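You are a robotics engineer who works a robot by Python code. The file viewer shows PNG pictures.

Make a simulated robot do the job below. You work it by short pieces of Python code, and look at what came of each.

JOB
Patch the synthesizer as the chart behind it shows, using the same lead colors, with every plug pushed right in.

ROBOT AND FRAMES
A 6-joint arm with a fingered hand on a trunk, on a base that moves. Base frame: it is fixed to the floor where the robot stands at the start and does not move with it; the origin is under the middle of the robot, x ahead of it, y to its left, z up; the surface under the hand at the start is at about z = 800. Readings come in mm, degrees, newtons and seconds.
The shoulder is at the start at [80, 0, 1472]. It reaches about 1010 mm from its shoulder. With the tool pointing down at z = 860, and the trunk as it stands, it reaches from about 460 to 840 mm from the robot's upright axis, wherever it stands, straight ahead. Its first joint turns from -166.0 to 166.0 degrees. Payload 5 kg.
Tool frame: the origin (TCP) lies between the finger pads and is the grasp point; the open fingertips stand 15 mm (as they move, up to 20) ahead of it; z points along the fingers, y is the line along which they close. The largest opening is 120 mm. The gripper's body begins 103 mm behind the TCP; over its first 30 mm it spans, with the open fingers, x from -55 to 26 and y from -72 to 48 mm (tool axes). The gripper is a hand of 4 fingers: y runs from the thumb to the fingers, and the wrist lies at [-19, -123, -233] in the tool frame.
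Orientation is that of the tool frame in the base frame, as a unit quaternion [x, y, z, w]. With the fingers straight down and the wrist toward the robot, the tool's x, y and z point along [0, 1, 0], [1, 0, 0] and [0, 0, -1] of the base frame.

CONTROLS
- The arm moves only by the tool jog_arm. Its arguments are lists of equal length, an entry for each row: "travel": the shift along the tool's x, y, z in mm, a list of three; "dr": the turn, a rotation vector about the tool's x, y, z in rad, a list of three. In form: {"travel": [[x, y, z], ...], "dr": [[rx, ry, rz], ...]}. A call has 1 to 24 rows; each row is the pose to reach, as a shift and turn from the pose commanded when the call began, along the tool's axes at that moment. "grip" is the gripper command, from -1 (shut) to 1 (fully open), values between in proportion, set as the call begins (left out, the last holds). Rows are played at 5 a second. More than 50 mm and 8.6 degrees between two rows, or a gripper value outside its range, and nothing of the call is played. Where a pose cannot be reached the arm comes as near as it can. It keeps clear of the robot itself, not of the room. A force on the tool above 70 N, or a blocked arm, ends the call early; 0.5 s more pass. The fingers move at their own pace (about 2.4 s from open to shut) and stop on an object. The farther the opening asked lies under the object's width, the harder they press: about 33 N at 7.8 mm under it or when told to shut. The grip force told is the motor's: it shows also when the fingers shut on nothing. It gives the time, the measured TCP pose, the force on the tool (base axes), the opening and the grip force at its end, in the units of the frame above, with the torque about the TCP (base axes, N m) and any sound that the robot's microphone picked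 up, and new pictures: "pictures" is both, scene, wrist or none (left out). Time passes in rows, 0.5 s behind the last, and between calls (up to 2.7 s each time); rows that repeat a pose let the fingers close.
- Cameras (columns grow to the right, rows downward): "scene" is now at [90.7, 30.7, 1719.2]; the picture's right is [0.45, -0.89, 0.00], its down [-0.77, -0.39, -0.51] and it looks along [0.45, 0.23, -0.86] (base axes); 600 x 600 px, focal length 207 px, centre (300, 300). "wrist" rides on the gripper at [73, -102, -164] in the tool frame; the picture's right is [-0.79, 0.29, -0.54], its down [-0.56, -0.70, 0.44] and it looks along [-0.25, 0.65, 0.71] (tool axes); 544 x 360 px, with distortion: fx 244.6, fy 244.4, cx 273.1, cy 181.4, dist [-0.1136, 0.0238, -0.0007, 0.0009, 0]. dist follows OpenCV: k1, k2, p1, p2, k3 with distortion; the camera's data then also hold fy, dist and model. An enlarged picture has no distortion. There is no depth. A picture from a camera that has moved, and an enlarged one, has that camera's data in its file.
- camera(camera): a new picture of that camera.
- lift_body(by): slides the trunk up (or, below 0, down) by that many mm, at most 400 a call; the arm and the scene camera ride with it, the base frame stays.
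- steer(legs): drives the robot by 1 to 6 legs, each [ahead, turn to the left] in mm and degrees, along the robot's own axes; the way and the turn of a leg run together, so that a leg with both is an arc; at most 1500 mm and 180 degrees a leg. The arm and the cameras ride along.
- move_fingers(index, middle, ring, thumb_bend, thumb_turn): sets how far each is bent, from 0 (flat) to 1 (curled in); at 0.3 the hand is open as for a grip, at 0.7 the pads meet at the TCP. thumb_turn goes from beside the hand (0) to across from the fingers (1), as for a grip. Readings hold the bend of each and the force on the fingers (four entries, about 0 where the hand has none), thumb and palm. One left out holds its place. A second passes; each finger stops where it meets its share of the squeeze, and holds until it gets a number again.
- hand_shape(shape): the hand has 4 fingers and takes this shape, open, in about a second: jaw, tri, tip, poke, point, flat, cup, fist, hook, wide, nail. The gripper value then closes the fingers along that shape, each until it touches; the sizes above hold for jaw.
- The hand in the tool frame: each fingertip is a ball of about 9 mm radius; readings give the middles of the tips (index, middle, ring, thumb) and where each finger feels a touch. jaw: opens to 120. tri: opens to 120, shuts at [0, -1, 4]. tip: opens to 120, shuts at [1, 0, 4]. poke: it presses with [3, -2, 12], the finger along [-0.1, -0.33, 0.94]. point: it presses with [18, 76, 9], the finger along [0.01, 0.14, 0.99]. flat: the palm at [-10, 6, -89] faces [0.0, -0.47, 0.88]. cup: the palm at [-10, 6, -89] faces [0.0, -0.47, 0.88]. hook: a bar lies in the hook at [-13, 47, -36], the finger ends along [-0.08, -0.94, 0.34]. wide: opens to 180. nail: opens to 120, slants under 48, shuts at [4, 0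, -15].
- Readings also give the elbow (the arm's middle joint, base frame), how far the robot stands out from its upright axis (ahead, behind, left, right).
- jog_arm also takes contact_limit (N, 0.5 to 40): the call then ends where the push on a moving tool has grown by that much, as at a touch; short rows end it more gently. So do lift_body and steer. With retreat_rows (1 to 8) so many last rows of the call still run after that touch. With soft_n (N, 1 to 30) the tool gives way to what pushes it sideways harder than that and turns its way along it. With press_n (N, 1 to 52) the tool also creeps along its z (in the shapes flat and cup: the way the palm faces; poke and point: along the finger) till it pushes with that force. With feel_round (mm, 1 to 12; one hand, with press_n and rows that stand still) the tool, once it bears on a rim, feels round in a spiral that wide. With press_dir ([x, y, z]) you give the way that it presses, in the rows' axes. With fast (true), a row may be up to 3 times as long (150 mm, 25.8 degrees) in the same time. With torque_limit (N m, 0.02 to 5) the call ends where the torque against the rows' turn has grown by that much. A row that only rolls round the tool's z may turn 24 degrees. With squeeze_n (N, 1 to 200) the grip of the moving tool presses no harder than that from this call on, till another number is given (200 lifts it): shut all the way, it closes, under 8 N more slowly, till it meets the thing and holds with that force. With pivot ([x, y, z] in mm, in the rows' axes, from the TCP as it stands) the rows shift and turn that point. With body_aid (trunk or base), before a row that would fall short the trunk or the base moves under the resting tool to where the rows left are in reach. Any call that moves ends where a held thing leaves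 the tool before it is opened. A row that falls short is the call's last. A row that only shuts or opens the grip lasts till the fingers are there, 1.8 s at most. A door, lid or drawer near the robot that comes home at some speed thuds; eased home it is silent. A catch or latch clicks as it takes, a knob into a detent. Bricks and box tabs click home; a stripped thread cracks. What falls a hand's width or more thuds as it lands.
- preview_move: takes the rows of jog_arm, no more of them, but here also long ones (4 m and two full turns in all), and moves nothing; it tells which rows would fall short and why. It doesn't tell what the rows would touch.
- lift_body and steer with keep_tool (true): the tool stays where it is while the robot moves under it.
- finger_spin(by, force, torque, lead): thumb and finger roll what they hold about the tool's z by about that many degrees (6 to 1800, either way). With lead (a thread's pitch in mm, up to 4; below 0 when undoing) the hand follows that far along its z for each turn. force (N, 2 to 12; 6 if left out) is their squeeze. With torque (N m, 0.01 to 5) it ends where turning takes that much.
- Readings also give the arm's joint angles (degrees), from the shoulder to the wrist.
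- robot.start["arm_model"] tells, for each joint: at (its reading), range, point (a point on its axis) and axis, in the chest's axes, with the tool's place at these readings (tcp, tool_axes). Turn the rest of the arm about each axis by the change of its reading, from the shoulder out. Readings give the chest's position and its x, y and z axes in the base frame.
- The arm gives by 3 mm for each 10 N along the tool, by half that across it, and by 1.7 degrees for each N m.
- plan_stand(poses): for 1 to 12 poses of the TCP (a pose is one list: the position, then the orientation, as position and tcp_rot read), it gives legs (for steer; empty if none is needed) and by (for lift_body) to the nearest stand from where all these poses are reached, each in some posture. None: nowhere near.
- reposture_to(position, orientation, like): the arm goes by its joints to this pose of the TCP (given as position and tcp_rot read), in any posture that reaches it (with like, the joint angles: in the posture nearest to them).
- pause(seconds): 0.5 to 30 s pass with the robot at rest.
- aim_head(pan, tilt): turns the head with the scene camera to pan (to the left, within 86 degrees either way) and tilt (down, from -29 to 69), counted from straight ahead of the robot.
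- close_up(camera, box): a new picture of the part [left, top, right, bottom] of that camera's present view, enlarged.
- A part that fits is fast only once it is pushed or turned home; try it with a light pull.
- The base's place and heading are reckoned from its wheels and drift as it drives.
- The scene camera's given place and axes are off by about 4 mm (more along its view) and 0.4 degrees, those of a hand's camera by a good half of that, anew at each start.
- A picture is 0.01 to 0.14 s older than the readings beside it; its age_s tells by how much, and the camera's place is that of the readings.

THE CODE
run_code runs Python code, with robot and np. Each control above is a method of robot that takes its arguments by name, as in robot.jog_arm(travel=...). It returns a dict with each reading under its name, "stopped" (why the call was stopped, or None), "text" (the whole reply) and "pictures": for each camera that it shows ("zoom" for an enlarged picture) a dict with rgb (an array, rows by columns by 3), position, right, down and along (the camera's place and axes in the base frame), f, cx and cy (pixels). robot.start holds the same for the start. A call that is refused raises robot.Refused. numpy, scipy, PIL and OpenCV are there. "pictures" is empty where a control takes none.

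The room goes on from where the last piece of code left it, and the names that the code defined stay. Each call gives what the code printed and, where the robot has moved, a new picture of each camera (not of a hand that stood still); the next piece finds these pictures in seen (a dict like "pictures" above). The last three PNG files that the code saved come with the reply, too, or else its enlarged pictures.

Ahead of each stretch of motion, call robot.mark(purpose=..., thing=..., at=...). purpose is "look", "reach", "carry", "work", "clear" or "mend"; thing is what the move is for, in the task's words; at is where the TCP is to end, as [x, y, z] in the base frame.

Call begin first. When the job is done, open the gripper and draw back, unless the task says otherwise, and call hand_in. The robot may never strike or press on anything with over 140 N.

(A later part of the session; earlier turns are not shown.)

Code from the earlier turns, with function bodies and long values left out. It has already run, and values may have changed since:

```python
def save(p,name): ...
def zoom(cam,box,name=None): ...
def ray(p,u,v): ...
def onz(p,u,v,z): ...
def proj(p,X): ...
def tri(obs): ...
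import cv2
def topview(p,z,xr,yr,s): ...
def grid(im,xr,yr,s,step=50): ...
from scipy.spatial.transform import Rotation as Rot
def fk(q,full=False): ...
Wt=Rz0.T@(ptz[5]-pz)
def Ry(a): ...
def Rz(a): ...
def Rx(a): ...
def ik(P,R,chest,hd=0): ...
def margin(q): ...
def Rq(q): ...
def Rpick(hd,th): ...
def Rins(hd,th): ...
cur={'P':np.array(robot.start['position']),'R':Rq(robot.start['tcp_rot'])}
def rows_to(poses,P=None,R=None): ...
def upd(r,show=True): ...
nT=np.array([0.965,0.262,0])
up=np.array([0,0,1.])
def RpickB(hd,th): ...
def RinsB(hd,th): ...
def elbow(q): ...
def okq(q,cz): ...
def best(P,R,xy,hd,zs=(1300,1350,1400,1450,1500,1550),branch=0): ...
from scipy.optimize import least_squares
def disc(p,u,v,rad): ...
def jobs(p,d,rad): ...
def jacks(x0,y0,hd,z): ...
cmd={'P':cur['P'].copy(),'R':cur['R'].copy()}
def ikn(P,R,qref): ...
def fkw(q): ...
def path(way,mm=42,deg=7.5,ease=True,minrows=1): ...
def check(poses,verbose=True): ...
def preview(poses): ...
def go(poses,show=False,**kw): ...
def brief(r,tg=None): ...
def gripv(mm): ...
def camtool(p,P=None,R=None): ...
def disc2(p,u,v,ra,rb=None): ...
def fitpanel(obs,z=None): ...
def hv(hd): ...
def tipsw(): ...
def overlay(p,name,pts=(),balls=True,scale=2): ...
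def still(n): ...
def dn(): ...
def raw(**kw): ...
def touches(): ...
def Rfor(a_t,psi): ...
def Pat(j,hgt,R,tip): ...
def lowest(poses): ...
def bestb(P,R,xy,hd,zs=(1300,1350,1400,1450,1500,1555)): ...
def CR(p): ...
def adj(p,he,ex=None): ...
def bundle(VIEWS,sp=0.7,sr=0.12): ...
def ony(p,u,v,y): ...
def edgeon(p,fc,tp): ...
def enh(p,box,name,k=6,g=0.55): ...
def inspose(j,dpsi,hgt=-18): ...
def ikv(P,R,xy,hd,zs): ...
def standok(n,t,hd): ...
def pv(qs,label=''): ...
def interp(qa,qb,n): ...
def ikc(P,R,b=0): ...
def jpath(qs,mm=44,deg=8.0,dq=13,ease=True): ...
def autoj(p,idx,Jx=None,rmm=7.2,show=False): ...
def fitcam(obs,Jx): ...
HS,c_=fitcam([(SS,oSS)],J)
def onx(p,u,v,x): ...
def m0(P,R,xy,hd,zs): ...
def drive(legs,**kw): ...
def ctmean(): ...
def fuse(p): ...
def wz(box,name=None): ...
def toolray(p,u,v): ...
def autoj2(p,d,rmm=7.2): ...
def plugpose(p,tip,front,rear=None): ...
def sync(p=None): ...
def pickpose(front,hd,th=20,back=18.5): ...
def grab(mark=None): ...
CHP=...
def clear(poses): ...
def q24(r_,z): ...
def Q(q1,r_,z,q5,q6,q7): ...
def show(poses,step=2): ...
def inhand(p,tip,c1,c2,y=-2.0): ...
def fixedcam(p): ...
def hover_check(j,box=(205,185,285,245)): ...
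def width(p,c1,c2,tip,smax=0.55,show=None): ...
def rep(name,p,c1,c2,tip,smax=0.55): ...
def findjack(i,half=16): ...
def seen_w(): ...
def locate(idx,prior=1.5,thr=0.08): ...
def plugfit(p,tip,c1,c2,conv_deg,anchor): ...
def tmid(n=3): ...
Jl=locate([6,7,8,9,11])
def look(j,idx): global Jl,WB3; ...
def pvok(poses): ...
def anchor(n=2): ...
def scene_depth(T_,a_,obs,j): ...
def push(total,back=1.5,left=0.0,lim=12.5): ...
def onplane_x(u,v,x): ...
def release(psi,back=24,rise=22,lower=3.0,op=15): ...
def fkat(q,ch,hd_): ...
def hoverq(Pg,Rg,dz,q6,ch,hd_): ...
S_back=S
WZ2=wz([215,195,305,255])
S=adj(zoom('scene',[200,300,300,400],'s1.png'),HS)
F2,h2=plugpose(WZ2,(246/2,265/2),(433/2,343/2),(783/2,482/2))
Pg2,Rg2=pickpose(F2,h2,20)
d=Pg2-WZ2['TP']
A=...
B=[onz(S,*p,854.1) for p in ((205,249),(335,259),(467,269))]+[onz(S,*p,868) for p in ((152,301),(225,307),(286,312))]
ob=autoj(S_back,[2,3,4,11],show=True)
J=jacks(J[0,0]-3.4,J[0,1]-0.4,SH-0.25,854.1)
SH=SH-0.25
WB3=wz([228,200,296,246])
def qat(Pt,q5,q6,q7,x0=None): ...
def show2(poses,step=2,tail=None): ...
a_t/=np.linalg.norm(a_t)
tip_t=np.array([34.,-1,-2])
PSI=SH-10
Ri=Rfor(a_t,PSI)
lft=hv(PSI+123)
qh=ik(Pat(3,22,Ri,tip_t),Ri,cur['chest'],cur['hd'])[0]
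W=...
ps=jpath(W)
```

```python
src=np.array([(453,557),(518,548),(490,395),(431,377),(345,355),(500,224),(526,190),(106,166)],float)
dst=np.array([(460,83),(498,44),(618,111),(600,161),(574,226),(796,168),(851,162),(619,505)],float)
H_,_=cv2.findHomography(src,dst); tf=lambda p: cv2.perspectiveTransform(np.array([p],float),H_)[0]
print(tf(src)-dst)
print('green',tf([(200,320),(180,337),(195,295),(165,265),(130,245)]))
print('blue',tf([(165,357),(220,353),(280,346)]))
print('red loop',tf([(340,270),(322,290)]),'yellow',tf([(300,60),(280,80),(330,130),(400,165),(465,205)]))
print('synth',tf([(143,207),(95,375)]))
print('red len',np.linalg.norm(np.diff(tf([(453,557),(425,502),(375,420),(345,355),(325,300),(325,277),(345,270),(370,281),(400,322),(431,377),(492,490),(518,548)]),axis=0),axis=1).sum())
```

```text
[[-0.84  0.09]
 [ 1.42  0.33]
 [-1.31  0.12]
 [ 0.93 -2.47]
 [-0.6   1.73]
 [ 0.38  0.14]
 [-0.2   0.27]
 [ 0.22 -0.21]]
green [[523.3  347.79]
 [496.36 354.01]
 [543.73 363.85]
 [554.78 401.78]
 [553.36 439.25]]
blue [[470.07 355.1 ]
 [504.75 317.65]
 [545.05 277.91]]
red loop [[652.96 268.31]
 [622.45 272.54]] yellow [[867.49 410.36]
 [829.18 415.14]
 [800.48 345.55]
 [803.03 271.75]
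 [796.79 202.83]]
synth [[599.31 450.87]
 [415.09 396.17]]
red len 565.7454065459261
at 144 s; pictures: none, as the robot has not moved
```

```python
W1=[qat((470,109,825),-11,-109,-164),qat((520,150,930),-14,-108,-150),qat((630,205,1090),-25,-107,-105),qat((745,265,1240),-36,-108,-60),qat((778,320,1280),-44,-107,-36)]
for w in W1: print(np.round(w))
P1,R1=cmd['P'].copy(),cmd['R'].copy()
lift=[(P1,R1),(P1+[0,0,2],R1),(P1+[0,0,8],R1)]
cmd['P']=P1+[0,0,8]
ps=lift+jpath(W1,mm=42,deg=7.5); cmd['P']=P1
show2(ps); clear(ps[5:]); print(len(ps)); pvok(ps)
```

```text
[  24.   -0.    0.   83.  -11. -109. -164.]
[   9.  -11.    0.  113.  -14. -108. -150.]
[ -10.   -4.    0.  128.  -25. -107. -105.]
[ -18.   18.    0.  128.  -36. -108.  -60.]
[ -24.   25.    0.  124.  -44. -107.  -36.]
0 [468. 105. 794.] [  25.   12.   58.  -11. -110. -165.] m 5 plug hd -132 dip -3 g [-0.34 -0.    0.94] W [ 626.  106. 1006.]
2 [468. 105. 802.] [  25.   11.   60.  -11. -111. -165.] m 4 plug hd -132 dip -3 g [-0.34 -0.    0.94] W [ 626.  106. 1014.]
4 [468. 109. 815.] [  25.    2.   78.  -11. -109. -164.] m 6 plug hd -132 dip -1 g [-0.31  0.19  0.93] W [ 588.  131. 1049.]
6 [488. 126. 871.] [  18.   -7.   99.  -12. -108. -159.] m 7 plug hd -130 dip -0 g [-0.29  0.42  0.86] W [ 560.  188. 1117.]
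8 [526. 152. 937.] [   8.  -11.  114.  -14. -108. -149.] m 7 plug hd -130 dip 1 g [-0.25  0.63  0.74] W [ 550.  249. 1182.]
10 [570. 168. 997.] [   1.   -9.  121.  -17. -107. -136.] m 8 plug hd -136 dip 5 g [-0.14  0.78  0.61] W [ 555.  287. 1232.]
12 [ 602.  185. 1047.] [  -4.   -7.  126.  -21. -107. -122.] m 8 plug hd -143 dip 13 g [0.02 0.86 0.51] W [ 560.  316. 1272.]
14 [ 626.  202. 1084.] [  -9.   -4.  128.  -24. -107. -108.] m 8 plug hd -152 dip 22 g [0.2  0.87 0.45] W [ 566.  341. 1301.]
16 [ 652.  216. 1115.] [ -12.    0.  128.  -27. -107.  -95.] m 8 plug hd -161 dip 31 g [0.36 0.82 0.44] W [ 583.  359. 1326.]
18 [ 687.  229. 1156.] [ -14.    6.  128.  -30. -107.  -83.] m 8 plug hd -171 dip 42 g [0.52 0.72 0.46] W [ 604.  373. 1361.]
20 [ 719.  245. 1199.] [ -15.   12.  128.  -33. -108.  -72.] m 7 plug hd 175 dip 53 g [0.65 0.57 0.5 ] W [ 621.  386. 1399.]
22 [ 744.  264. 1238.] [ -17.   18.  128.  -36. -108.  -61.] m 7 plug hd 154 dip 61 g [0.72 0.4  0.57] W [ 632.  402. 1433.]
24 [ 764.  292. 1266.] [ -21.   22.  126.  -40. -108.  -47.] m 7 plug hd 123 dip 64 g [0.73 0.21 0.64] W [ 642.  428. 1456.]
26 [ 778.  320. 1280.] [ -24.   25.  124.  -44. -107.  -36.] m 8 plug hd 100 dip 62 g [0.71 0.08 0.7 ] W [ 650.  455. 1467.]
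clearance chart 261 synth 166 table 32
27
every row is in reach
at 144 s; pictures: scene, wrist
```

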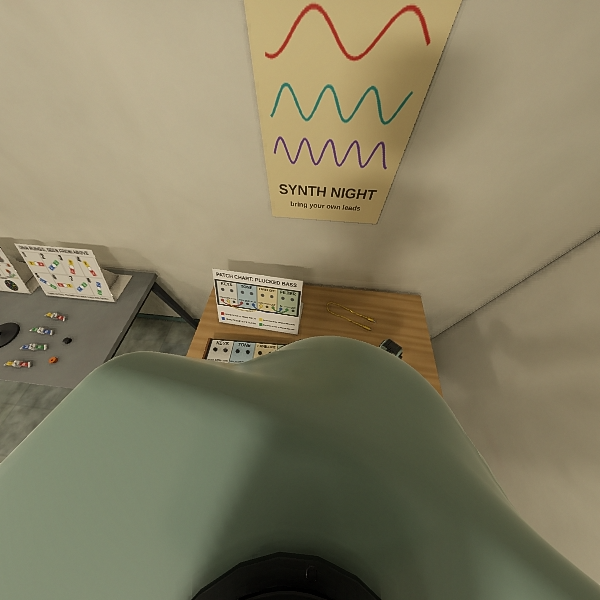

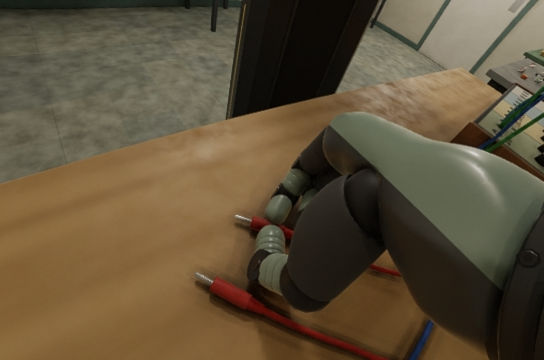

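```python
cmd['P']=P1+[0,0,8]
ps=lift+jpath(W1,mm=47,deg=8.3,dq=15); cmd['P']=P1
print(len(ps))
if len(ps)>24: ps=ps[:24]
robot.mark(purpose='carry',thing='red lead, first plug to TONE PITCH',at=Pat(3,22,Ri,tip_t).tolist())
r=go(ps,grip=-1,squeeze_n=20)
WB3=wz([228,200,296,246]); enh(WB3,[0,0,544,358],'e1.png',2,0.7)
S=adj(zoom('scene',[280,250,420,390],'s1.png'),HS)
```

```text
25
clock: 149.2; position: [771.3, 310.3, 1273.9]; force: [0.7, 0.3, 0.2]; wrist_torque: [0.02, -0.01, 0.01]; opening: 1.3; gripper_force: 8.6; finger forces: [8.9, 0.1, 0.0, 0.1, 8.2, 0.0]; fingertips: [[7.2, 8.3, -13.9], [-11.2, -2.6, -69.3], [-33.4, -5.5, -77.8], [3.4, -13.0, -17.7]]; touch: [[3.8, 1.8, -9.3], -, -, [3.8, -6.1, -11.9]]; joint angles: [-23.0, 23.4, 0.0, 124.7, -42.8, -106.9, -39.8]; joints allow a turn about the tool's z of: [100.0, -10.0]
  err [-1.72  0.97 -1.3 ] [-0.03 -0.23 -0.05] chest z 1551.0
at 150 s; pictures: scene, wrist, e1.png, s1.png
```

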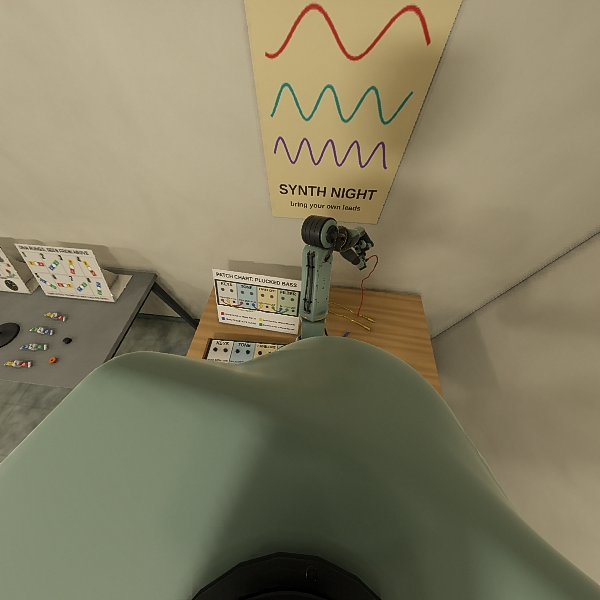

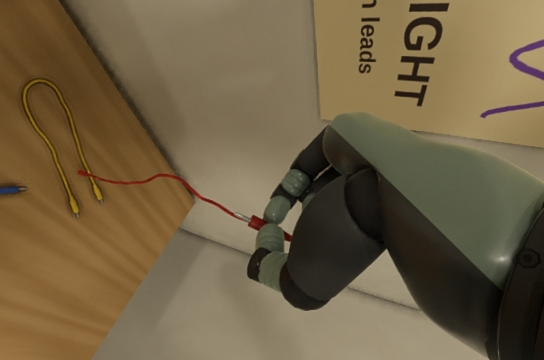

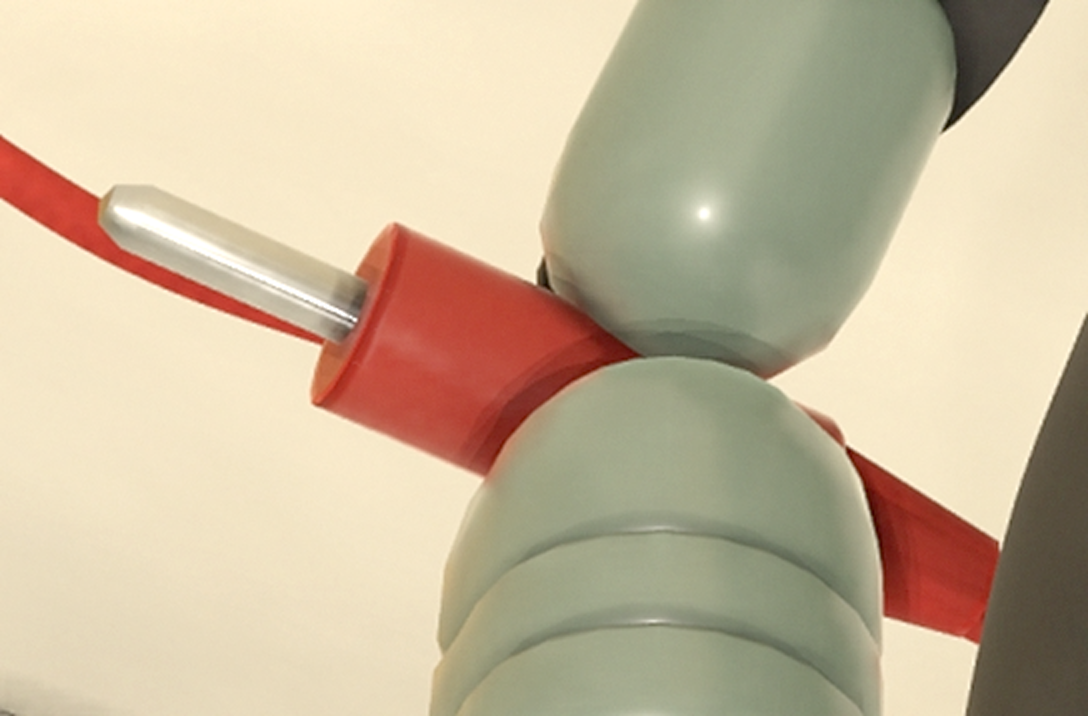

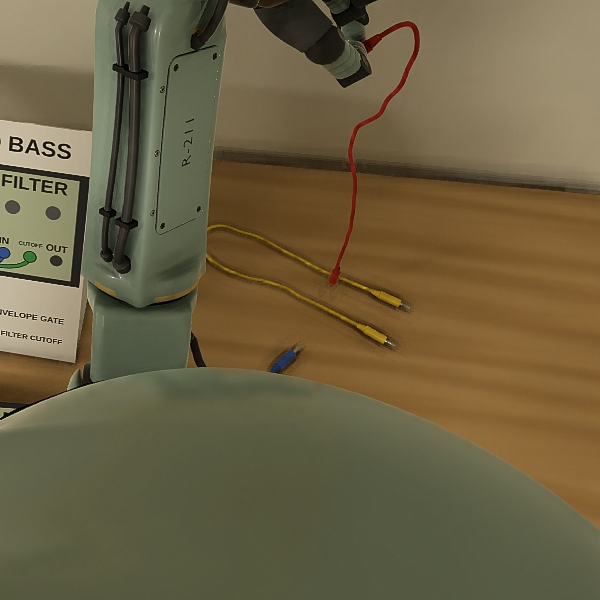

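```python
W_=wz([0,130,150,230]); enh(W_,[0,0,544,358],'e2.png',2,0.7)
S2=adj(zoom('scene',[335,305,380,350],'s1.png'),HS)
T_,a_=plugfit(WB3,(103/2,205/2),(393/2,222/2),(313/2,404/2),-11,anchor(1))
```

```text
touch mid [  3.8   -2.15 -10.6 ] spacing 8.3 out 2.3
a [ 0.99 -0.1   0.14] theta 8.1 tip [35.02 -4.39 -4.7 ] front [21.57 -3.08 -6.6 ] tip len 13.6 pinch behind front 18.4 miss 1.0
at 153 s; pictures: e2.png, s1.png
```

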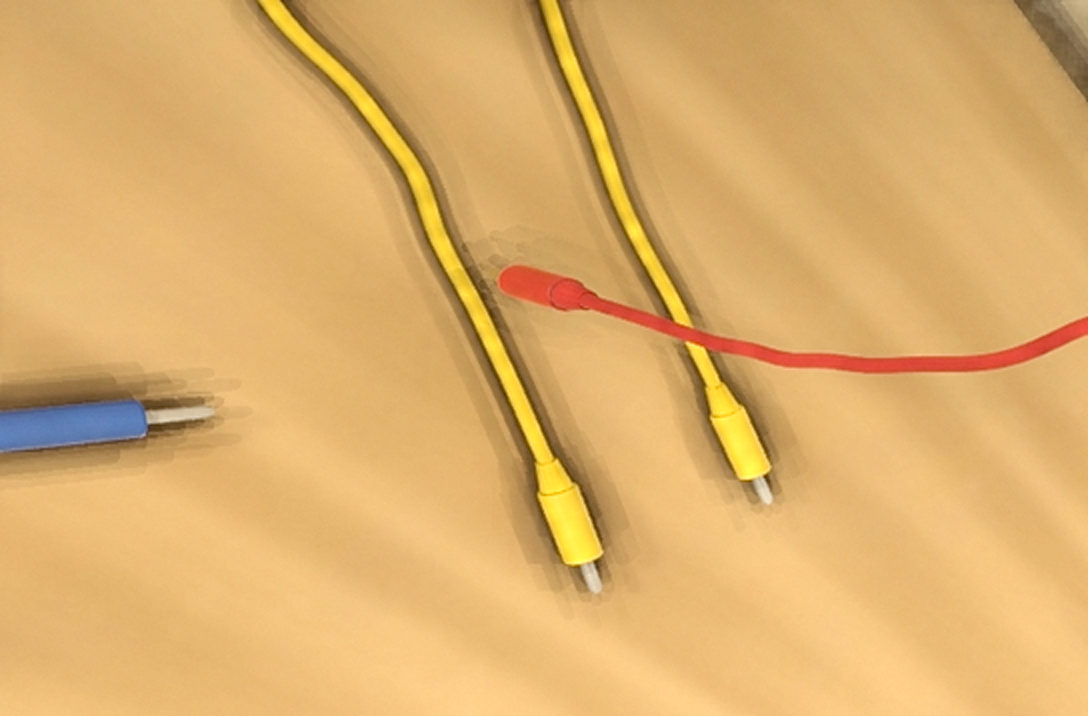

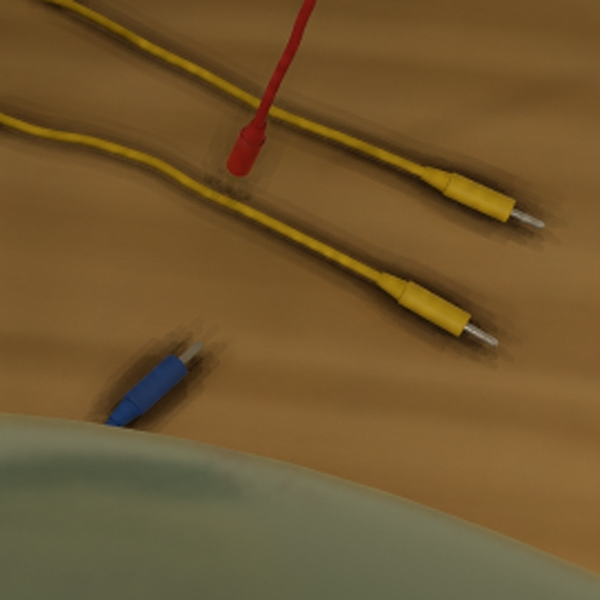

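```python
def tri2(a,pa,b,pb):
    o1,d1=ray(a,*pa); o2,d2=ray(b,*pb); s=np.linalg.lstsq(np.column_stack([d1,-d2]),o2-o1,rcond=None)[0]
    A_=o1+d1*s[0]; B_=o2+d2*s[1]; return (A_+B_)/2,np.linalg.norm(A_-B_)
print('red front',tri2(S2,(239,167),W_,(514/2,281/2)),'red relief end',tri2(S2,(261,116),W_,(592/2,299/2)))
print('blue tip',tri2(S2,(201,343),W_,(214/2,412/2)))
FB,hB=plugpose(S2,(201,343),(177,365),(128,405))
FY1,hY1=plugpose(S2,(497,343),(465,326),(403,293)); FY2,hY2=plugpose(S2,(544,225),(510,210),(448,184))
print(cur['P']+cur['R']@np.array([3.8,-2,-10]))
for nm,(F_,h_) in dict(blue=(FB,hB)).items():
    for th in (20,25):
        P_,R_=pickpose(F_,h_,th); print(nm,[(np.round(q[[0,1,3,4,5,6]]).astype(int).tolist(),round(okq(q,1552))) for q in ik(P_,R_,cur['chest'],cur['hd'])])
```

```text
red front (array([805.66, 266.22, 830.69]), np.float64(0.011995352015683235)) red relief end (array([806.75, 267.59, 871.19]), np.float64(0.9256347335260063))
blue tip (array([739.74, 258.58, 806.95]), np.float64(0.4775713407628725))
tip [740.48 258.31 805.8 ] front [728.17 264.47 805.8 ] len 13.760673049459651 26.295907863702784 hd -28.494934161180822
tip [784.02 152.33 805.8 ] front [786.29 165.34 805.8 ] len 13.207788403371577 25.852773428495038 hd -99.93737422533412
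tip [840.65 145.82 805.8 ] front [842.   159.67 805.8 ] len 13.916264726828748 25.41029409937521 hd -94.7317853258503
[ 768.07  319.76 1278.21]
blue [([-19, 15, 54, -39, -85, 149], 23), ([-19, 15, 54, 141, 85, -31], 23)]
blue [([-20, 14, 54, -42, -84, 154], 18), ([-20, 14, 54, 138, 84, -26], 26)]
at 153 s; pictures: none, as the robot has not moved
```

```python
for al in (-57,-60,-63,-66,-70):
    fr=J[3]+hv(al)*476
    for dh in (0,8,16):
        P_,R_=pickpose(fr,al+dh,20); print(al,dh,np.round(fr[:2]),[(np.round(q[[0,1,3,4,5,6]]).astype(int).tolist(),round(okq(q,1552))) for q in ik(P_,R_,cur['chest'],cur['hd'])],end=' '); clear([(P_,R_)])
print(CHP.min(0),CHP.max(0),CHP[np.argmax(CHP[:,2]-CHP[:,1]*0.3)])
```

```text
-57 0 [617. 307.] [([-25, 12, 57, -24, -104, 176], -4), ([-25, 12, 57, 156, 104, -4], 8)] clearance chart 67 synth 33 table -7
-57 8 [617. 307.] [([-27, 9, 62, -27, -102, 170], 2), ([-27, 9, 62, 153, 102, -10], 11)] clearance chart 79 synth 33 table -7
-57 16 [617. 307.] [([-28, 5, 66, -31, -100, 164], 8), ([-28, 5, 66, 149, 100, -16], 15)] clearance chart 94 synth 35 table -7
-60 0 [596. 294.] [([-24, 9, 62, -23, -105, 177], -5), ([-24, 9, 62, 157, 105, -3], 7)] clearance chart 82 synth 37 table -7
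-60 8 [596. 294.] [([-26, 6, 66, -27, -104, 171], 1), ([-26, 6, 66, 153, 104, -9], 11)] clearance chart 93 synth 38 table -7
-60 16 [596. 294.] [([-27, 3, 70, -30, -102, 165], 7), ([-27, 3, 70, 150, 102, -15], 13)] clearance chart 106 synth 39 table -7
-63 0 [574. 282.] [([-23, 6, 65, -22, -107, 178], -6), ([-23, 6, 65, 158, 107, -2], 6)] clearance chart 97 synth 42 table -7
-63 8 [574. 282.] [([-25, 3, 69, -26, -105, 172], 0), ([-25, 3, 69, 154, 105, -8], 10)] clearance chart 107 synth 41 table -7
-63 16 [574. 282.] [([-26, 0, 73, -29, -103, 167], 5), ([-26, 0, 73, 151, 103, -13], 12)] clearance chart 119 synth 42 table -7
-66 0 [551. 271.] [([-21, 4, 69, -21, -108, 179], -7), ([-21, 4, 69, 159, 108, -1], 5)] clearance chart 113 synth 45 table -7
-66 8 [551. 271.] [([-24, 1, 72, -25, -106, 174], -2), ([-24, 1, 72, 155, 106, -6], 9)] clearance chart 121 synth 44 table -7
-66 16 [551. 271.] [([-25, -2, 75, -28, -104, 168], 4), ([-25, -2, 75, 152, 104, -12], 11)] clearance chart 132 synth 45 table -7
-70 0 [521. 259.] [([-20, 0, 73, -20, -109, -179], -7), ([-20, 0, 73, 160, 109, 1], 4)] clearance chart 133 synth 48 table -7
-70 8 [521. 259.] [([-22, -3, 76, -23, -108, 176], -4), ([-22, -3, 76, 157, 108, -4], 7)] clearance chart 140 synth 47 table -7
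-70 16 [521. 259.] [([-24, -5, 79, -27, -105, 171], 1), ([-24, -5, 79, 153, 105, -9], 10)] clearance chart 150 synth 47 table -7
[511.44 505.37 801.  ] [ 835.29  960.09 1047.87] [ 835.29  552.49 1024.04]
at 153 s; pictures: none, as the robot has not moved
```

```python
for Pt in ((690,255,1298),(620,225,1265),(575,320,1205),(520,480,1120)):
    for q5,q6,q7 in ((-20,-108,-60),(-35,-108,-45),(-45,-108,-35),(-60,-108,-20),(-60,-95,-20),(-75,-108,-5)):
        q=qat(Pt,q5,q6,q7); P_,R_=fkw(q); print(Pt,np.round(q[[0,1,3,4,5,6]]),round(okq(q,1552)),'g',np.round(-R_[2],2),'z hd %.0f'%np.degrees(np.arctan2(R_[1,2],R_[0,2])))
print('z hd now',np.degrees(np.arctan2(cur['R'][1,2],cur['R'][0,2])))
```

```text
(690, 255, 1298) [ -10.   12.  151.  -20. -108.  -60.] -4 g [0.76 0.08 0.64] z hd -64
(690, 255, 1298) [ -16.   14.  147.  -35. -108.  -45.] 0 g [ 0.71 -0.02  0.7 ] z hd -75
(690, 255, 1298) [ -19.   15.  144.  -45. -108.  -35.] 3 g [ 0.67 -0.09  0.73] z hd -82
(690, 255, 1298) [ -24.   17.  138.  -60. -108.  -20.] 7 g [ 0.62 -0.2   0.76] z hd -92
(690, 255, 1298) [-26.   8. 141. -60. -95. -20.] 6 g [ 0.7  -0.3   0.64] z hd -80
(690, 255, 1298) [ -27.   18.  129.  -75. -108.   -5.] 7 g [ 0.59 -0.33  0.74] z hd -100
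(620, 225, 1265) [  -7.    1.  158.  -20. -108.  -60.] -11 g [0.74 0.13 0.66] z hd -70
(620, 225, 1265) [ -14.    3.  155.  -35. -108.  -45.] -8 g [0.71 0.03 0.71] z hd -81
(620, 225, 1265) [ -17.    4.  152.  -45. -108.  -35.] -5 g [ 0.68 -0.05  0.73] z hd -87
(620, 225, 1265) [ -23.    5.  146.  -60. -108.  -20.] 1 g [ 0.65 -0.17  0.75] z hd -96
(620, 225, 1265) [-26.  -4. 149. -60. -95. -20.] -2 g [ 0.74 -0.24  0.63] z hd -84
(620, 225, 1265) [ -27.    7.  139.  -75. -108.   -5.] 7 g [ 0.61 -0.31  0.73] z hd -102
(575, 320, 1205) [ -24.   -9.  158.  -20. -108.  -60.] -11 g [0.66 0.29 0.69] z hd -62
(575, 320, 1205) [ -33.   -8.  155.  -35. -108.  -45.] -8 g [0.69 0.22 0.69] z hd -72
(575, 320, 1205) [ -37.   -8.  152.  -45. -108.  -35.] -5 g [0.71 0.15 0.69] z hd -78
(575, 320, 1205) [ -44.   -7.  147.  -60. -108.  -20.] 0 g [0.74 0.01 0.67] z hd -85
(575, 320, 1205) [-48. -17. 149. -60. -95. -20.] -2 g [ 0.82 -0.04  0.57] z hd -71
(575, 320, 1205) [ -49.   -7.  139.  -75. -108.   -5.] 7 g [ 0.76 -0.18  0.62] z hd -89
(520, 480, 1120) [ -56.  -11.  146.  -20. -108.  -60.] 1 g [0.52 0.5  0.69] z hd -44
(520, 480, 1120) [ -65.  -10.  142.  -35. -108.  -45.] 5 g [0.61 0.48 0.63] z hd -54
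(520, 480, 1120) [ -70.  -10.  138.  -45. -108.  -35.] 7 g [0.69 0.42 0.59] z hd -59
(520, 480, 1120) [ -76.   -9.  131.  -60. -108.  -20.] 7 g [0.82 0.27 0.51] z hd -63
(520, 480, 1120) [-81. -19. 135. -60. -95. -20.] 12 g [0.87 0.21 0.45] z hd -46
(520, 480, 1120) [ -82.   -9.  122.  -75. -108.   -5.] 7 g [0.92 0.04 0.4 ] z hd -64
z hd now -86.36094540247238
at 153 s; pictures: none, as the robot has not moved
```

```python
qh=ik(Pat(3,24,Ri,tip_t),Ri,cur['chest'],cur['hd'])[0]
W2=[qat((700,268,1298),-60,-107,-22),qat((622,245,1265),-72,-107,-8),qat((578,335,1203),-76,-104,-2),qat((512,490,1112),-78,-91,4),qat((425,640,1005),-79,-72,11),qh]
ps=jpath(W2,mm=44,deg=8.0); show2(ps); clear(ps); print(len(ps)); pvok(ps)
```

```text
0 [ 767.  303. 1283.] [ -23.   24.  126.  -45. -107.  -38.] m 8 plug hd 100 dip 63 g [0.72 0.08 0.69] W [ 640.  443. 1467.]
2 [ 731.  281. 1299.] [ -24.   21.  132.  -54. -107.  -29.] m 8 plug hd 70 dip 60 g [ 0.69 -0.08  0.71] W [ 605.  440. 1468.]
4 [ 677.  259. 1292.] [ -26.   14.  138.  -64. -107.  -17.] m 8 plug hd 48 dip 54 g [ 0.64 -0.23  0.74] W [ 564.  439. 1449.]
6 [ 610.  253. 1251.] [ -32.    2.  141.  -73. -107.   -6.] m 6 plug hd 37 dip 54 g [ 0.65 -0.28  0.71] W [ 510.  452. 1394.]
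8 [ 586.  313. 1214.] [ -48.   -7.  139.  -75. -105.   -3.] m 8 plug hd 47 dip 61 g [ 0.74 -0.24  0.62] W [ 451.  499. 1344.]
10 [ 566.  363. 1187.] [ -61.  -13.  137.  -77. -102.   -1.] m 10 plug hd 56 dip 67 g [ 0.81 -0.21  0.54] W [ 392.  524. 1303.]
12 [ 547.  403. 1160.] [-73. -19. 134. -77. -99.   1.] m 12 plug hd 63 dip 74 g [ 0.88 -0.16  0.45] W [ 340.  530. 1263.]
14 [ 528.  446. 1133.] [-84. -23. 130. -78. -95.   2.] m 16 plug hd 65 dip 79 g [ 0.92 -0.11  0.37] W [ 295.  528. 1224.]
16 [ 506.  506. 1105.] [-95. -24. 124. -78. -89.   5.] m 20 plug hd 64 dip 81 g [ 0.94 -0.09  0.32] W [ 256.  530. 1187.]
18 [ 474.  574. 1068.] [-103.  -23.  116.  -78.  -82.    7.] m 23 plug hd 63 dip 83 g [ 0.96 -0.06  0.28] W [ 224.  536. 1144.]
20 [ 433.  630. 1018.] [-109.  -21.  107.  -79.  -74.   10.] m 25 plug hd 59 dip 86 g [ 0.97 -0.01  0.26] W [ 199.  538. 1097.]
22 [396. 674. 956.] [-113.  -17.   95.  -80.  -66.   15.] m 24 plug hd 43 dip 88 g [0.96 0.04 0.27] W [ 182.  546. 1042.]
24 [369. 710. 910.] [-114.  -12.   84.  -82.  -61.   20.] m 22 plug hd 3 dip 90 g [0.96 0.06 0.29] W [ 170.  565. 1003.]
clearance chart 209 synth 20 table 63
25
every row is in reach
at 153 s; pictures: scene, wrist
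```

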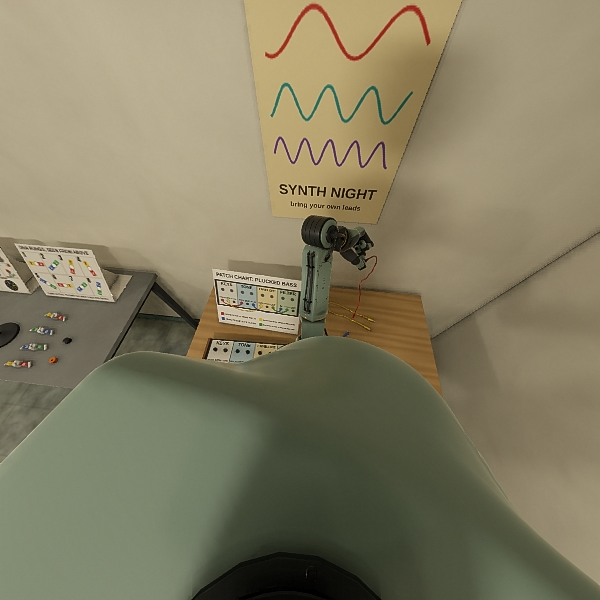

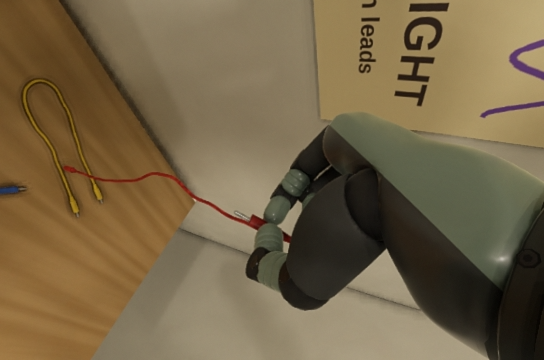

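```python
ps=jpath(W2,mm=46,deg=8.3); print(len(ps))
r=go(ps)
look(3,[2,3,4,5,6])
S=adj(zoom('scene',[200,300,300,400],'s1.png'),HS)
```

```text
24
clock: 158.5; position: [367.2, 713.4, 909.1]; force: [0.0, -0.4, 0.9]; wrist_torque: [0.02, 0.07, 0.03]; opening: 0.7; gripper_force: 7.9; finger forces: [17.3, 0.0, 0.0, 0.0, 18.6, 0.1]; fingertips: [[6.4, 8.5, -13.8], [-11.2, -2.6, -69.3], [-33.4, -5.5, -77.8], [3.4, -13.0, -17.7]]; touch: [[3.1, 2.3, -8.0], -, -, [2.9, -6.1, -9.6]]; joint angles: [-114.3, -11.8, 0.0, 83.6, -82.0, -61.7, 20.2]; joints allow a turn about the tool's z of: [70.0, -150.0]
  err [-2.11  2.98 -0.85] [-0.04 -0.2  -0.25] chest z 1551.0
  jack 2 score 0.53 off (left,vert) [ 2.55 -0.72]
  jack 3 score 0.41 off (left,vert) [ 2.1  -0.22]
  jack 4 score 0.43 off (left,vert) [ 1.96 -0.25]
  jack 5 score 0.41 off (left,vert) [ 1.51 -0.25]
  jack 6 score 0.45 off (left,vert) [ 1.33 -0.16]
  fit [-1.48 -0.24  0.06 -0.1  -0.03  0.47] cost 15.8 res [ 4.04  1.31 -1.08 -2.29 -1.5   0.44  0.9  -1.38  0.02  0.43]
tip-J [ 0.17  1.56 23.51] depth 1.1 left 1.1 tip expected at px [123.39 181.22]
at 159 s; pictures: scene, wrist, e1.png, s1.png
```

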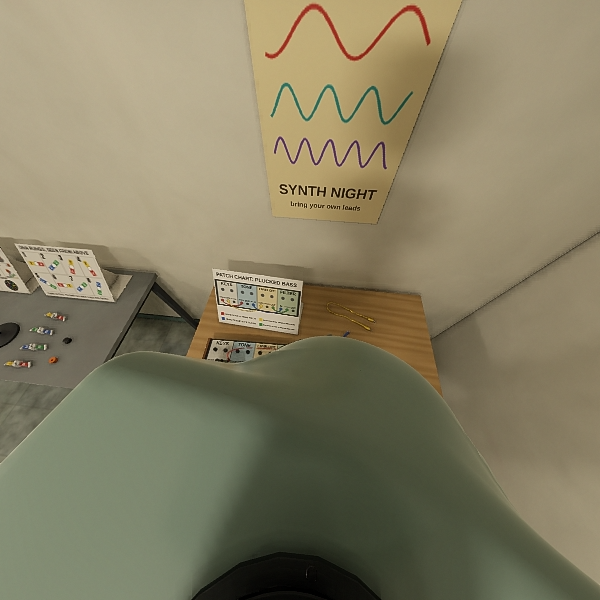

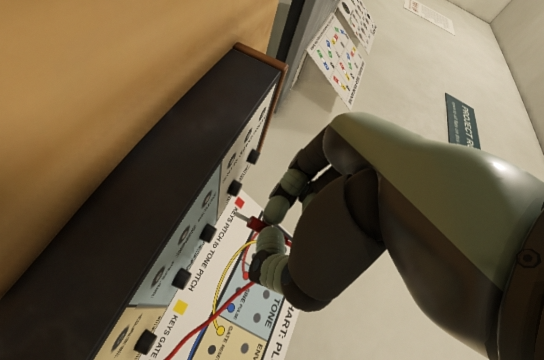

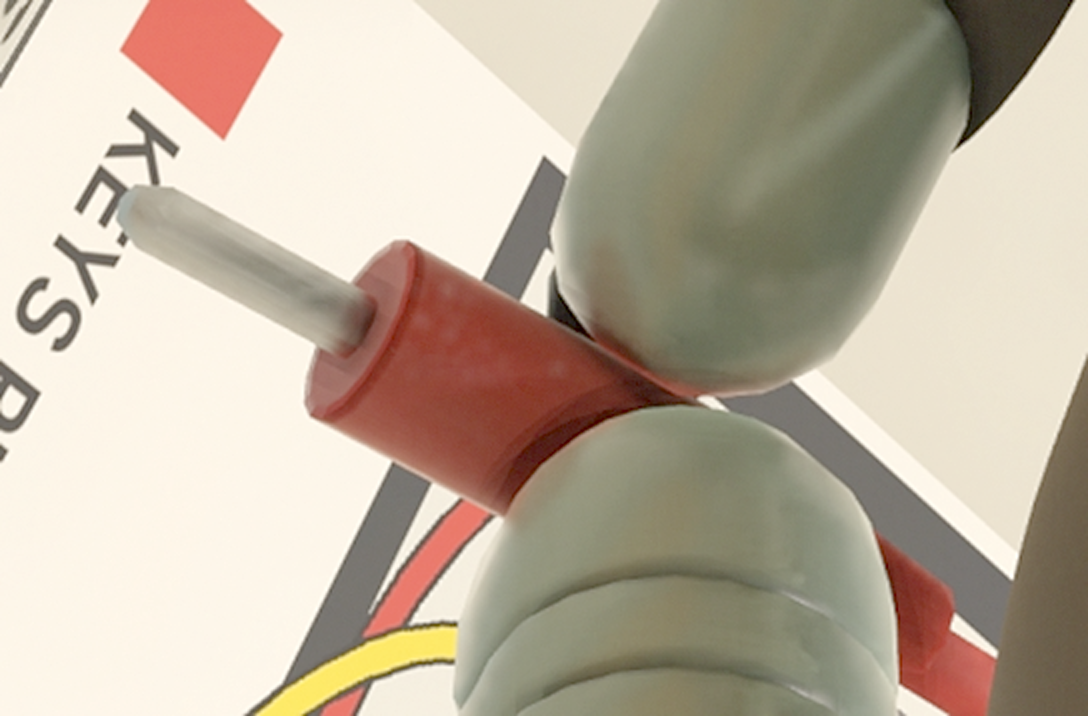

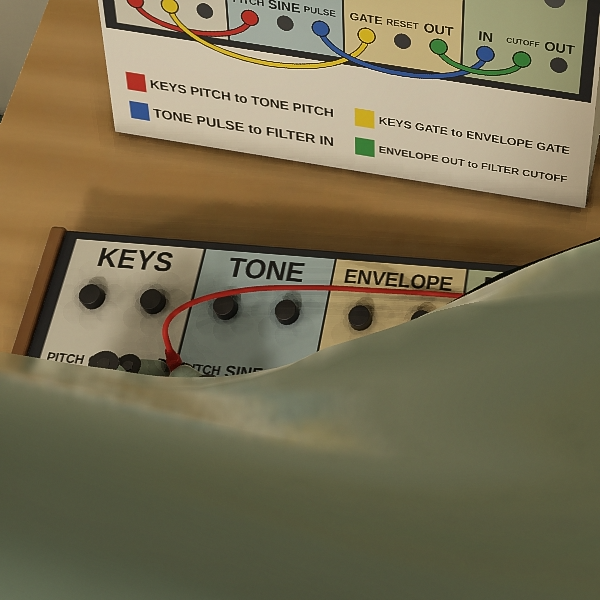

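```python
p=wz([230,206,266,230]); enh(p,[0,0,544,358],'e2.png',2,0.5); WP=p
J=Jl; Jl=locate([2,3,4,5,6],prior=1.0)
T_,a_=plugfit(WB3,(123/2,208/2),(403/2,241/2),(315/2,417/2),-22,anchor(1))
print('plug in world',WB3['TR']@a_,'cam',WB3['position'],WB3['position']@nT)
```

```text
jack 2 score 0.54 off (left,vert) [-0.15  0.03]
  jack 3 score 0.44 off (left,vert) [-0.06  0.08]
  jack 4 score 0.45 off (left,vert) [-0.02  0.08]
  jack 5 score 0.44 off (left,vert) [-0.2   0.02]
  jack 6 score 0.47 off (left,vert) [-0.02 -0.01]
  fit [ 0.1   0.04 -0.01  0.03  0.01 -0.03] cost 5.3 res [ 0.63 -0.12 -0.59  0.18 -1.06  0.34  1.39 -2.21 -0.03  0.34]
touch mid [ 3.  -1.9 -8.8] spacing 8.6 out 2.1
a [ 0.99 -0.13 -0.06] theta -3.2 tip [35.01 -6.44 -8.86] front [21.4  -4.59 -8.1 ] tip len 13.8 pinch behind front 19.1 miss 0.1
plug in world [-0.31 -0.23 -0.92] cam [204.65 590.79 894.3 ] 352.2721808060041
at 159 s; pictures: e2.png
```

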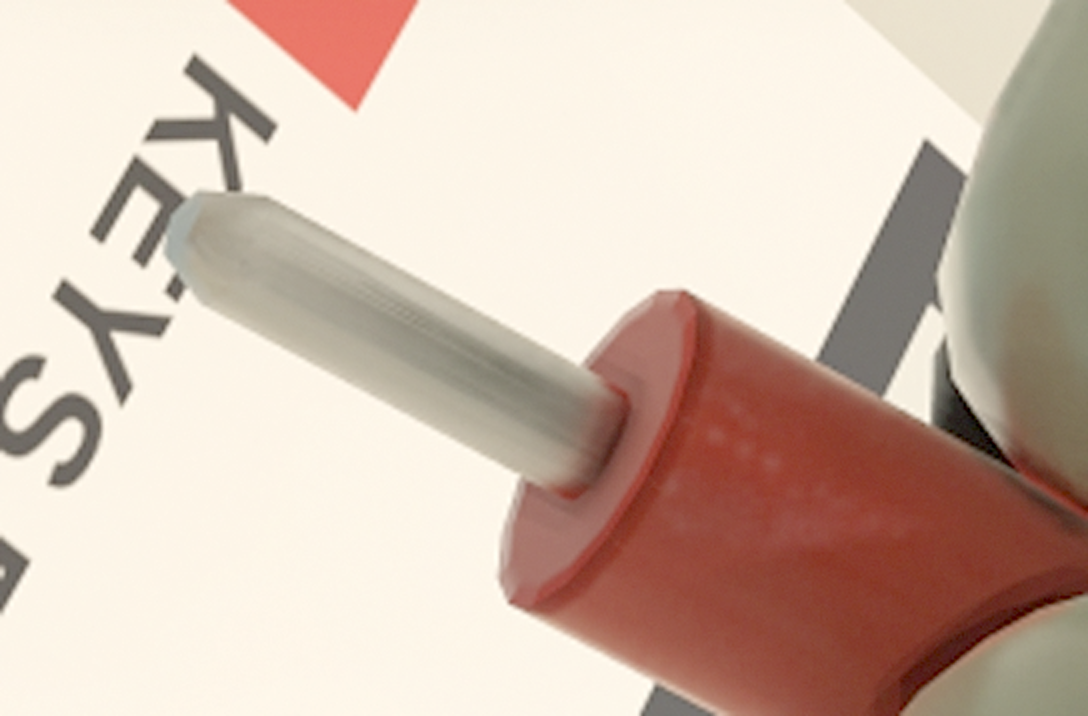

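```python
J=Jl; sync(WB3); tip_t=T_.copy(); a_t=a_/np.linalg.norm(a_)
aw=cmd['R']@a_t; axr=np.cross(aw,-up); tilt=np.degrees(np.arcsin(np.linalg.norm(axr))); axr/=np.linalg.norm(axr); print(tilt,axr,lft)
for rot in (10,12,14,16):
    Rn=Rot.from_rotvec(axr*np.radians(rot)).as_matrix()@cmd['R']; Pn=Pat(3,-7,Rn,tip_t)
    print(rot,Pn,ikn(Pn,Rn,cur['q'])); lowest([(Pn,Rn)]); clear([(Pn,Rn)]); print('  n of cam',(Pn+Rn@np.array([73,-102,-164]))@nT,'elbow z',elbow(ikn(Pn,Rn,cur['q']))[2]+1551)
```

```text
22.85670355350231 [ 0.6 -0.8  0. ] [-0.65  0.76  0.  ]
10 [368.46 714.26 880.62] [-116.41   -6.09    0.     64.12  -97.65  -67.68   38.41]
cam [210. 592. 829.]; camc [221. 594. 810.]; wrist [158. 562. 929.]; knuck [261. 741. 867.]; thenar [284. 643. 866.]; ring [341. 720. 931.]; 
clearance chart 194 synth -4 table -2
  n of cam 357.8716698835307 elbow z 1142.087927611449
12 [367.51 713.56 881.11] [-116.99   -5.2     0.     61.38  -99.79  -69.55   40.67]
cam [211. 593. 822.]; camc [222. 595. 804.]; wrist [156. 560. 920.]; knuck [261. 741. 865.]; thenar [284. 643. 863.]; ring [339. 718. 931.]; 
clearance chart 194 synth -4 table -9
  n of cam 358.5700817618684 elbow z 1142.064212126219
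14 [366.55 712.84 881.56] [-117.5    -4.21    0.     58.42 -101.84  -71.51   42.92]
cam [211. 594. 816.]; camc [224. 596. 798.]; wrist [154. 559. 912.]; knuck [260. 740. 863.]; thenar [283. 643. 859.]; ring [337. 716. 931.]; 
clearance chart 194 synth -4 table -15
  n of cam 359.4775037762682 elbow z 1142.1549498517984
16 [365.58 712.12 881.97] [-117.95   -3.09    0.     55.22 -103.8   -73.57   45.17]
cam [212. 594. 810.]; camc [225. 597. 792.]; wrist [152. 558. 903.]; knuck [260. 740. 861.]; thenar [283. 642. 856.]; ring [334. 714. 930.]; 
clearance chart 195 synth -4 table -21
  n of cam 360.5928303727833 elbow z 1142.405064137425
at 159 s; pictures: none, as the robot has not moved
```

```python
Ri=Rot.from_rotvec(axr*np.radians(9)).as_matrix()@cmd['R']; aw=Ri@a_t; print(aw)
Pn=J[3]-aw*2.8-Ri@tip_t
r=go(path([(Pn+[0,0,6],Ri),(Pn,Ri)],mm=8,deg=3.5),contact_limit=3)
look(3,[1,2,3,4,5,6])
```

```text
[-0.19 -0.14 -0.97]
clock: 160.4; position: [371.3, 712.0, 888.4]; force: [-0.2, -0.6, -0.3]; wrist_torque: [-0.02, -0.04, -0.03]; opening: 1.2; gripper_force: 9.3; finger forces: [7.3, 0.0, 0.0, 0.1, 7.3, 0.0]; fingertips: [[4.6, 8.0, -13.4], [-11.2, -2.6, -69.3], [-33.4, -5.5, -77.8], [3.2, -15.4, -16.7]]; touch: [[-0.7, 2.1, -6.6], -, -, [-1.8, -8.4, -5.7]]; joint angles: [-115.9, -7.7, 0.0, 68.2, -96.0, -66.2, 35.2]; joints allow a turn about the tool's z of: [40.0, -140.0]
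  err [ 1.83 -3.01 -1.68] [-0.23 -0.16  0.16] chest z 1551.0
  jack 1 score 0.22 off (left,vert) [2.19 1.26]
  jack 2 score 0.06 off (left,vert) [1.74 1.44]
  jack 3 score 0.46 off (left,vert) [3.   1.29]
  jack 4 score 0.28 off (left,vert) [0.21 1.35]
  jack 5 score 0.35 off (left,vert) [-3.76  1.29]
  fit [-25.17   6.9   -0.46   0.43   0.07  -5.91] cost 75.5 res [ 0.26 -0.63 -3.42  7.7   0.31 -0.21  0.17 -0.07]
tip-J [15.93  5.99  0.99] depth 16.0 left -5.8 tip expected at px [122.25 208.84]
at 160 s; pictures: scene, wrist, e1.png
```

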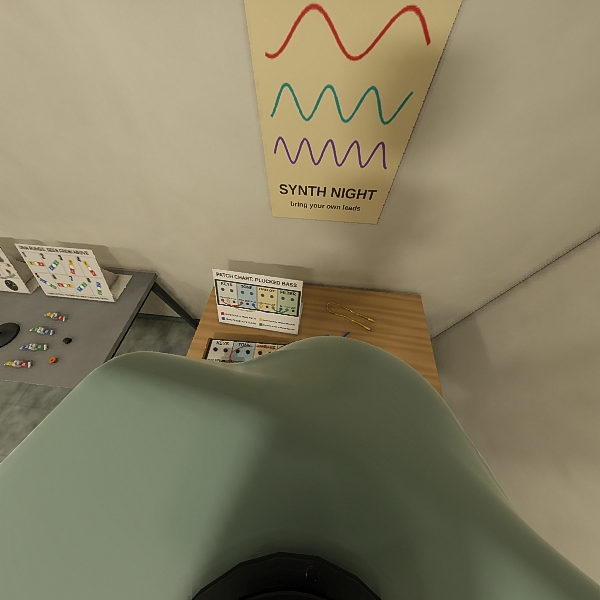

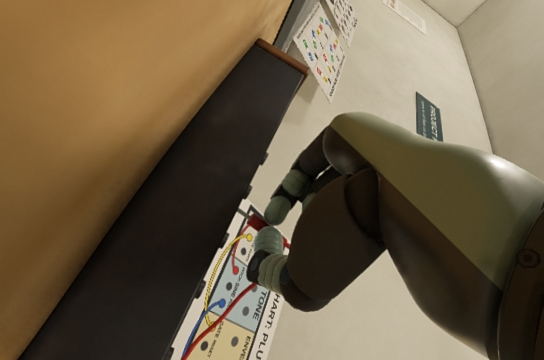

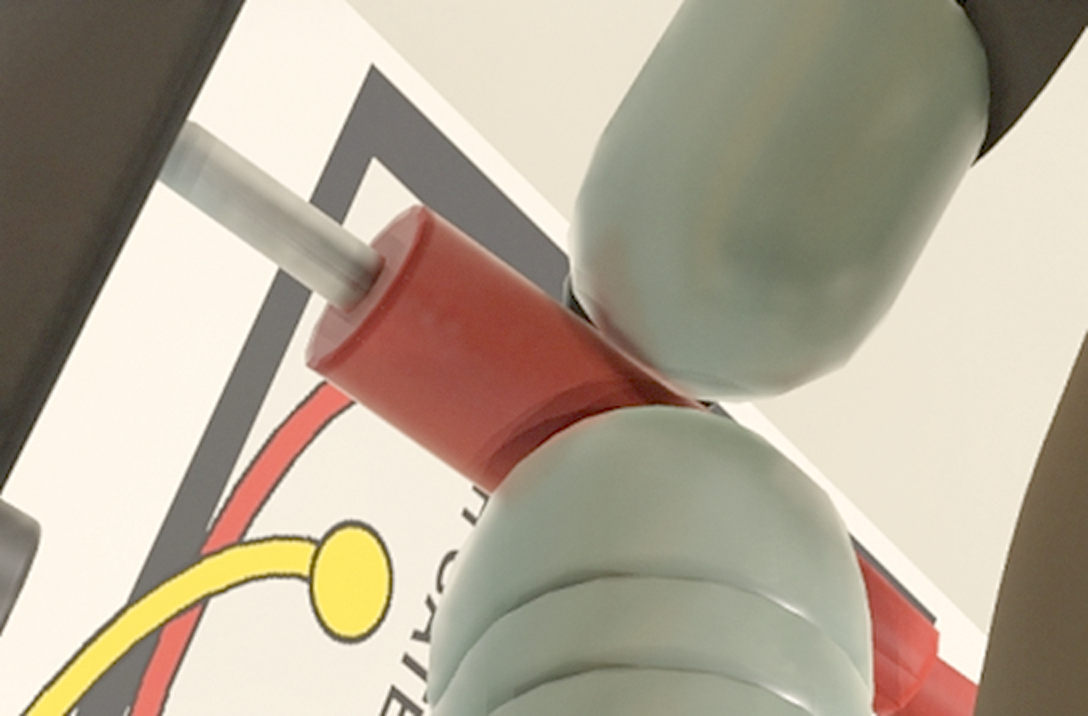

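```python
Jl=J.copy()
print(WB3['TP'],cur['P'],cmd['P'])
WP=wz([230,204,266,228]); enh(WP,[0,0,544,358],'e1.png',2,0.5)
WK=wz([195,150,300,260]); enh(WK,[0,0,WK['rgb'].shape[1],WK['rgb'].shape[0]],'e2.png',2,0.5); print(WK['rgb'].shape)
S=adj(zoom('scene',[210,338,256,384],'s1.png'),HS)
```

```text
[370.66 712.3  888.51] [371.3 712.  888.4] [369.47 715.01 890.08]
(358, 544, 3)
at 160 s; pictures: e1.png, e2.png, s1.png
```

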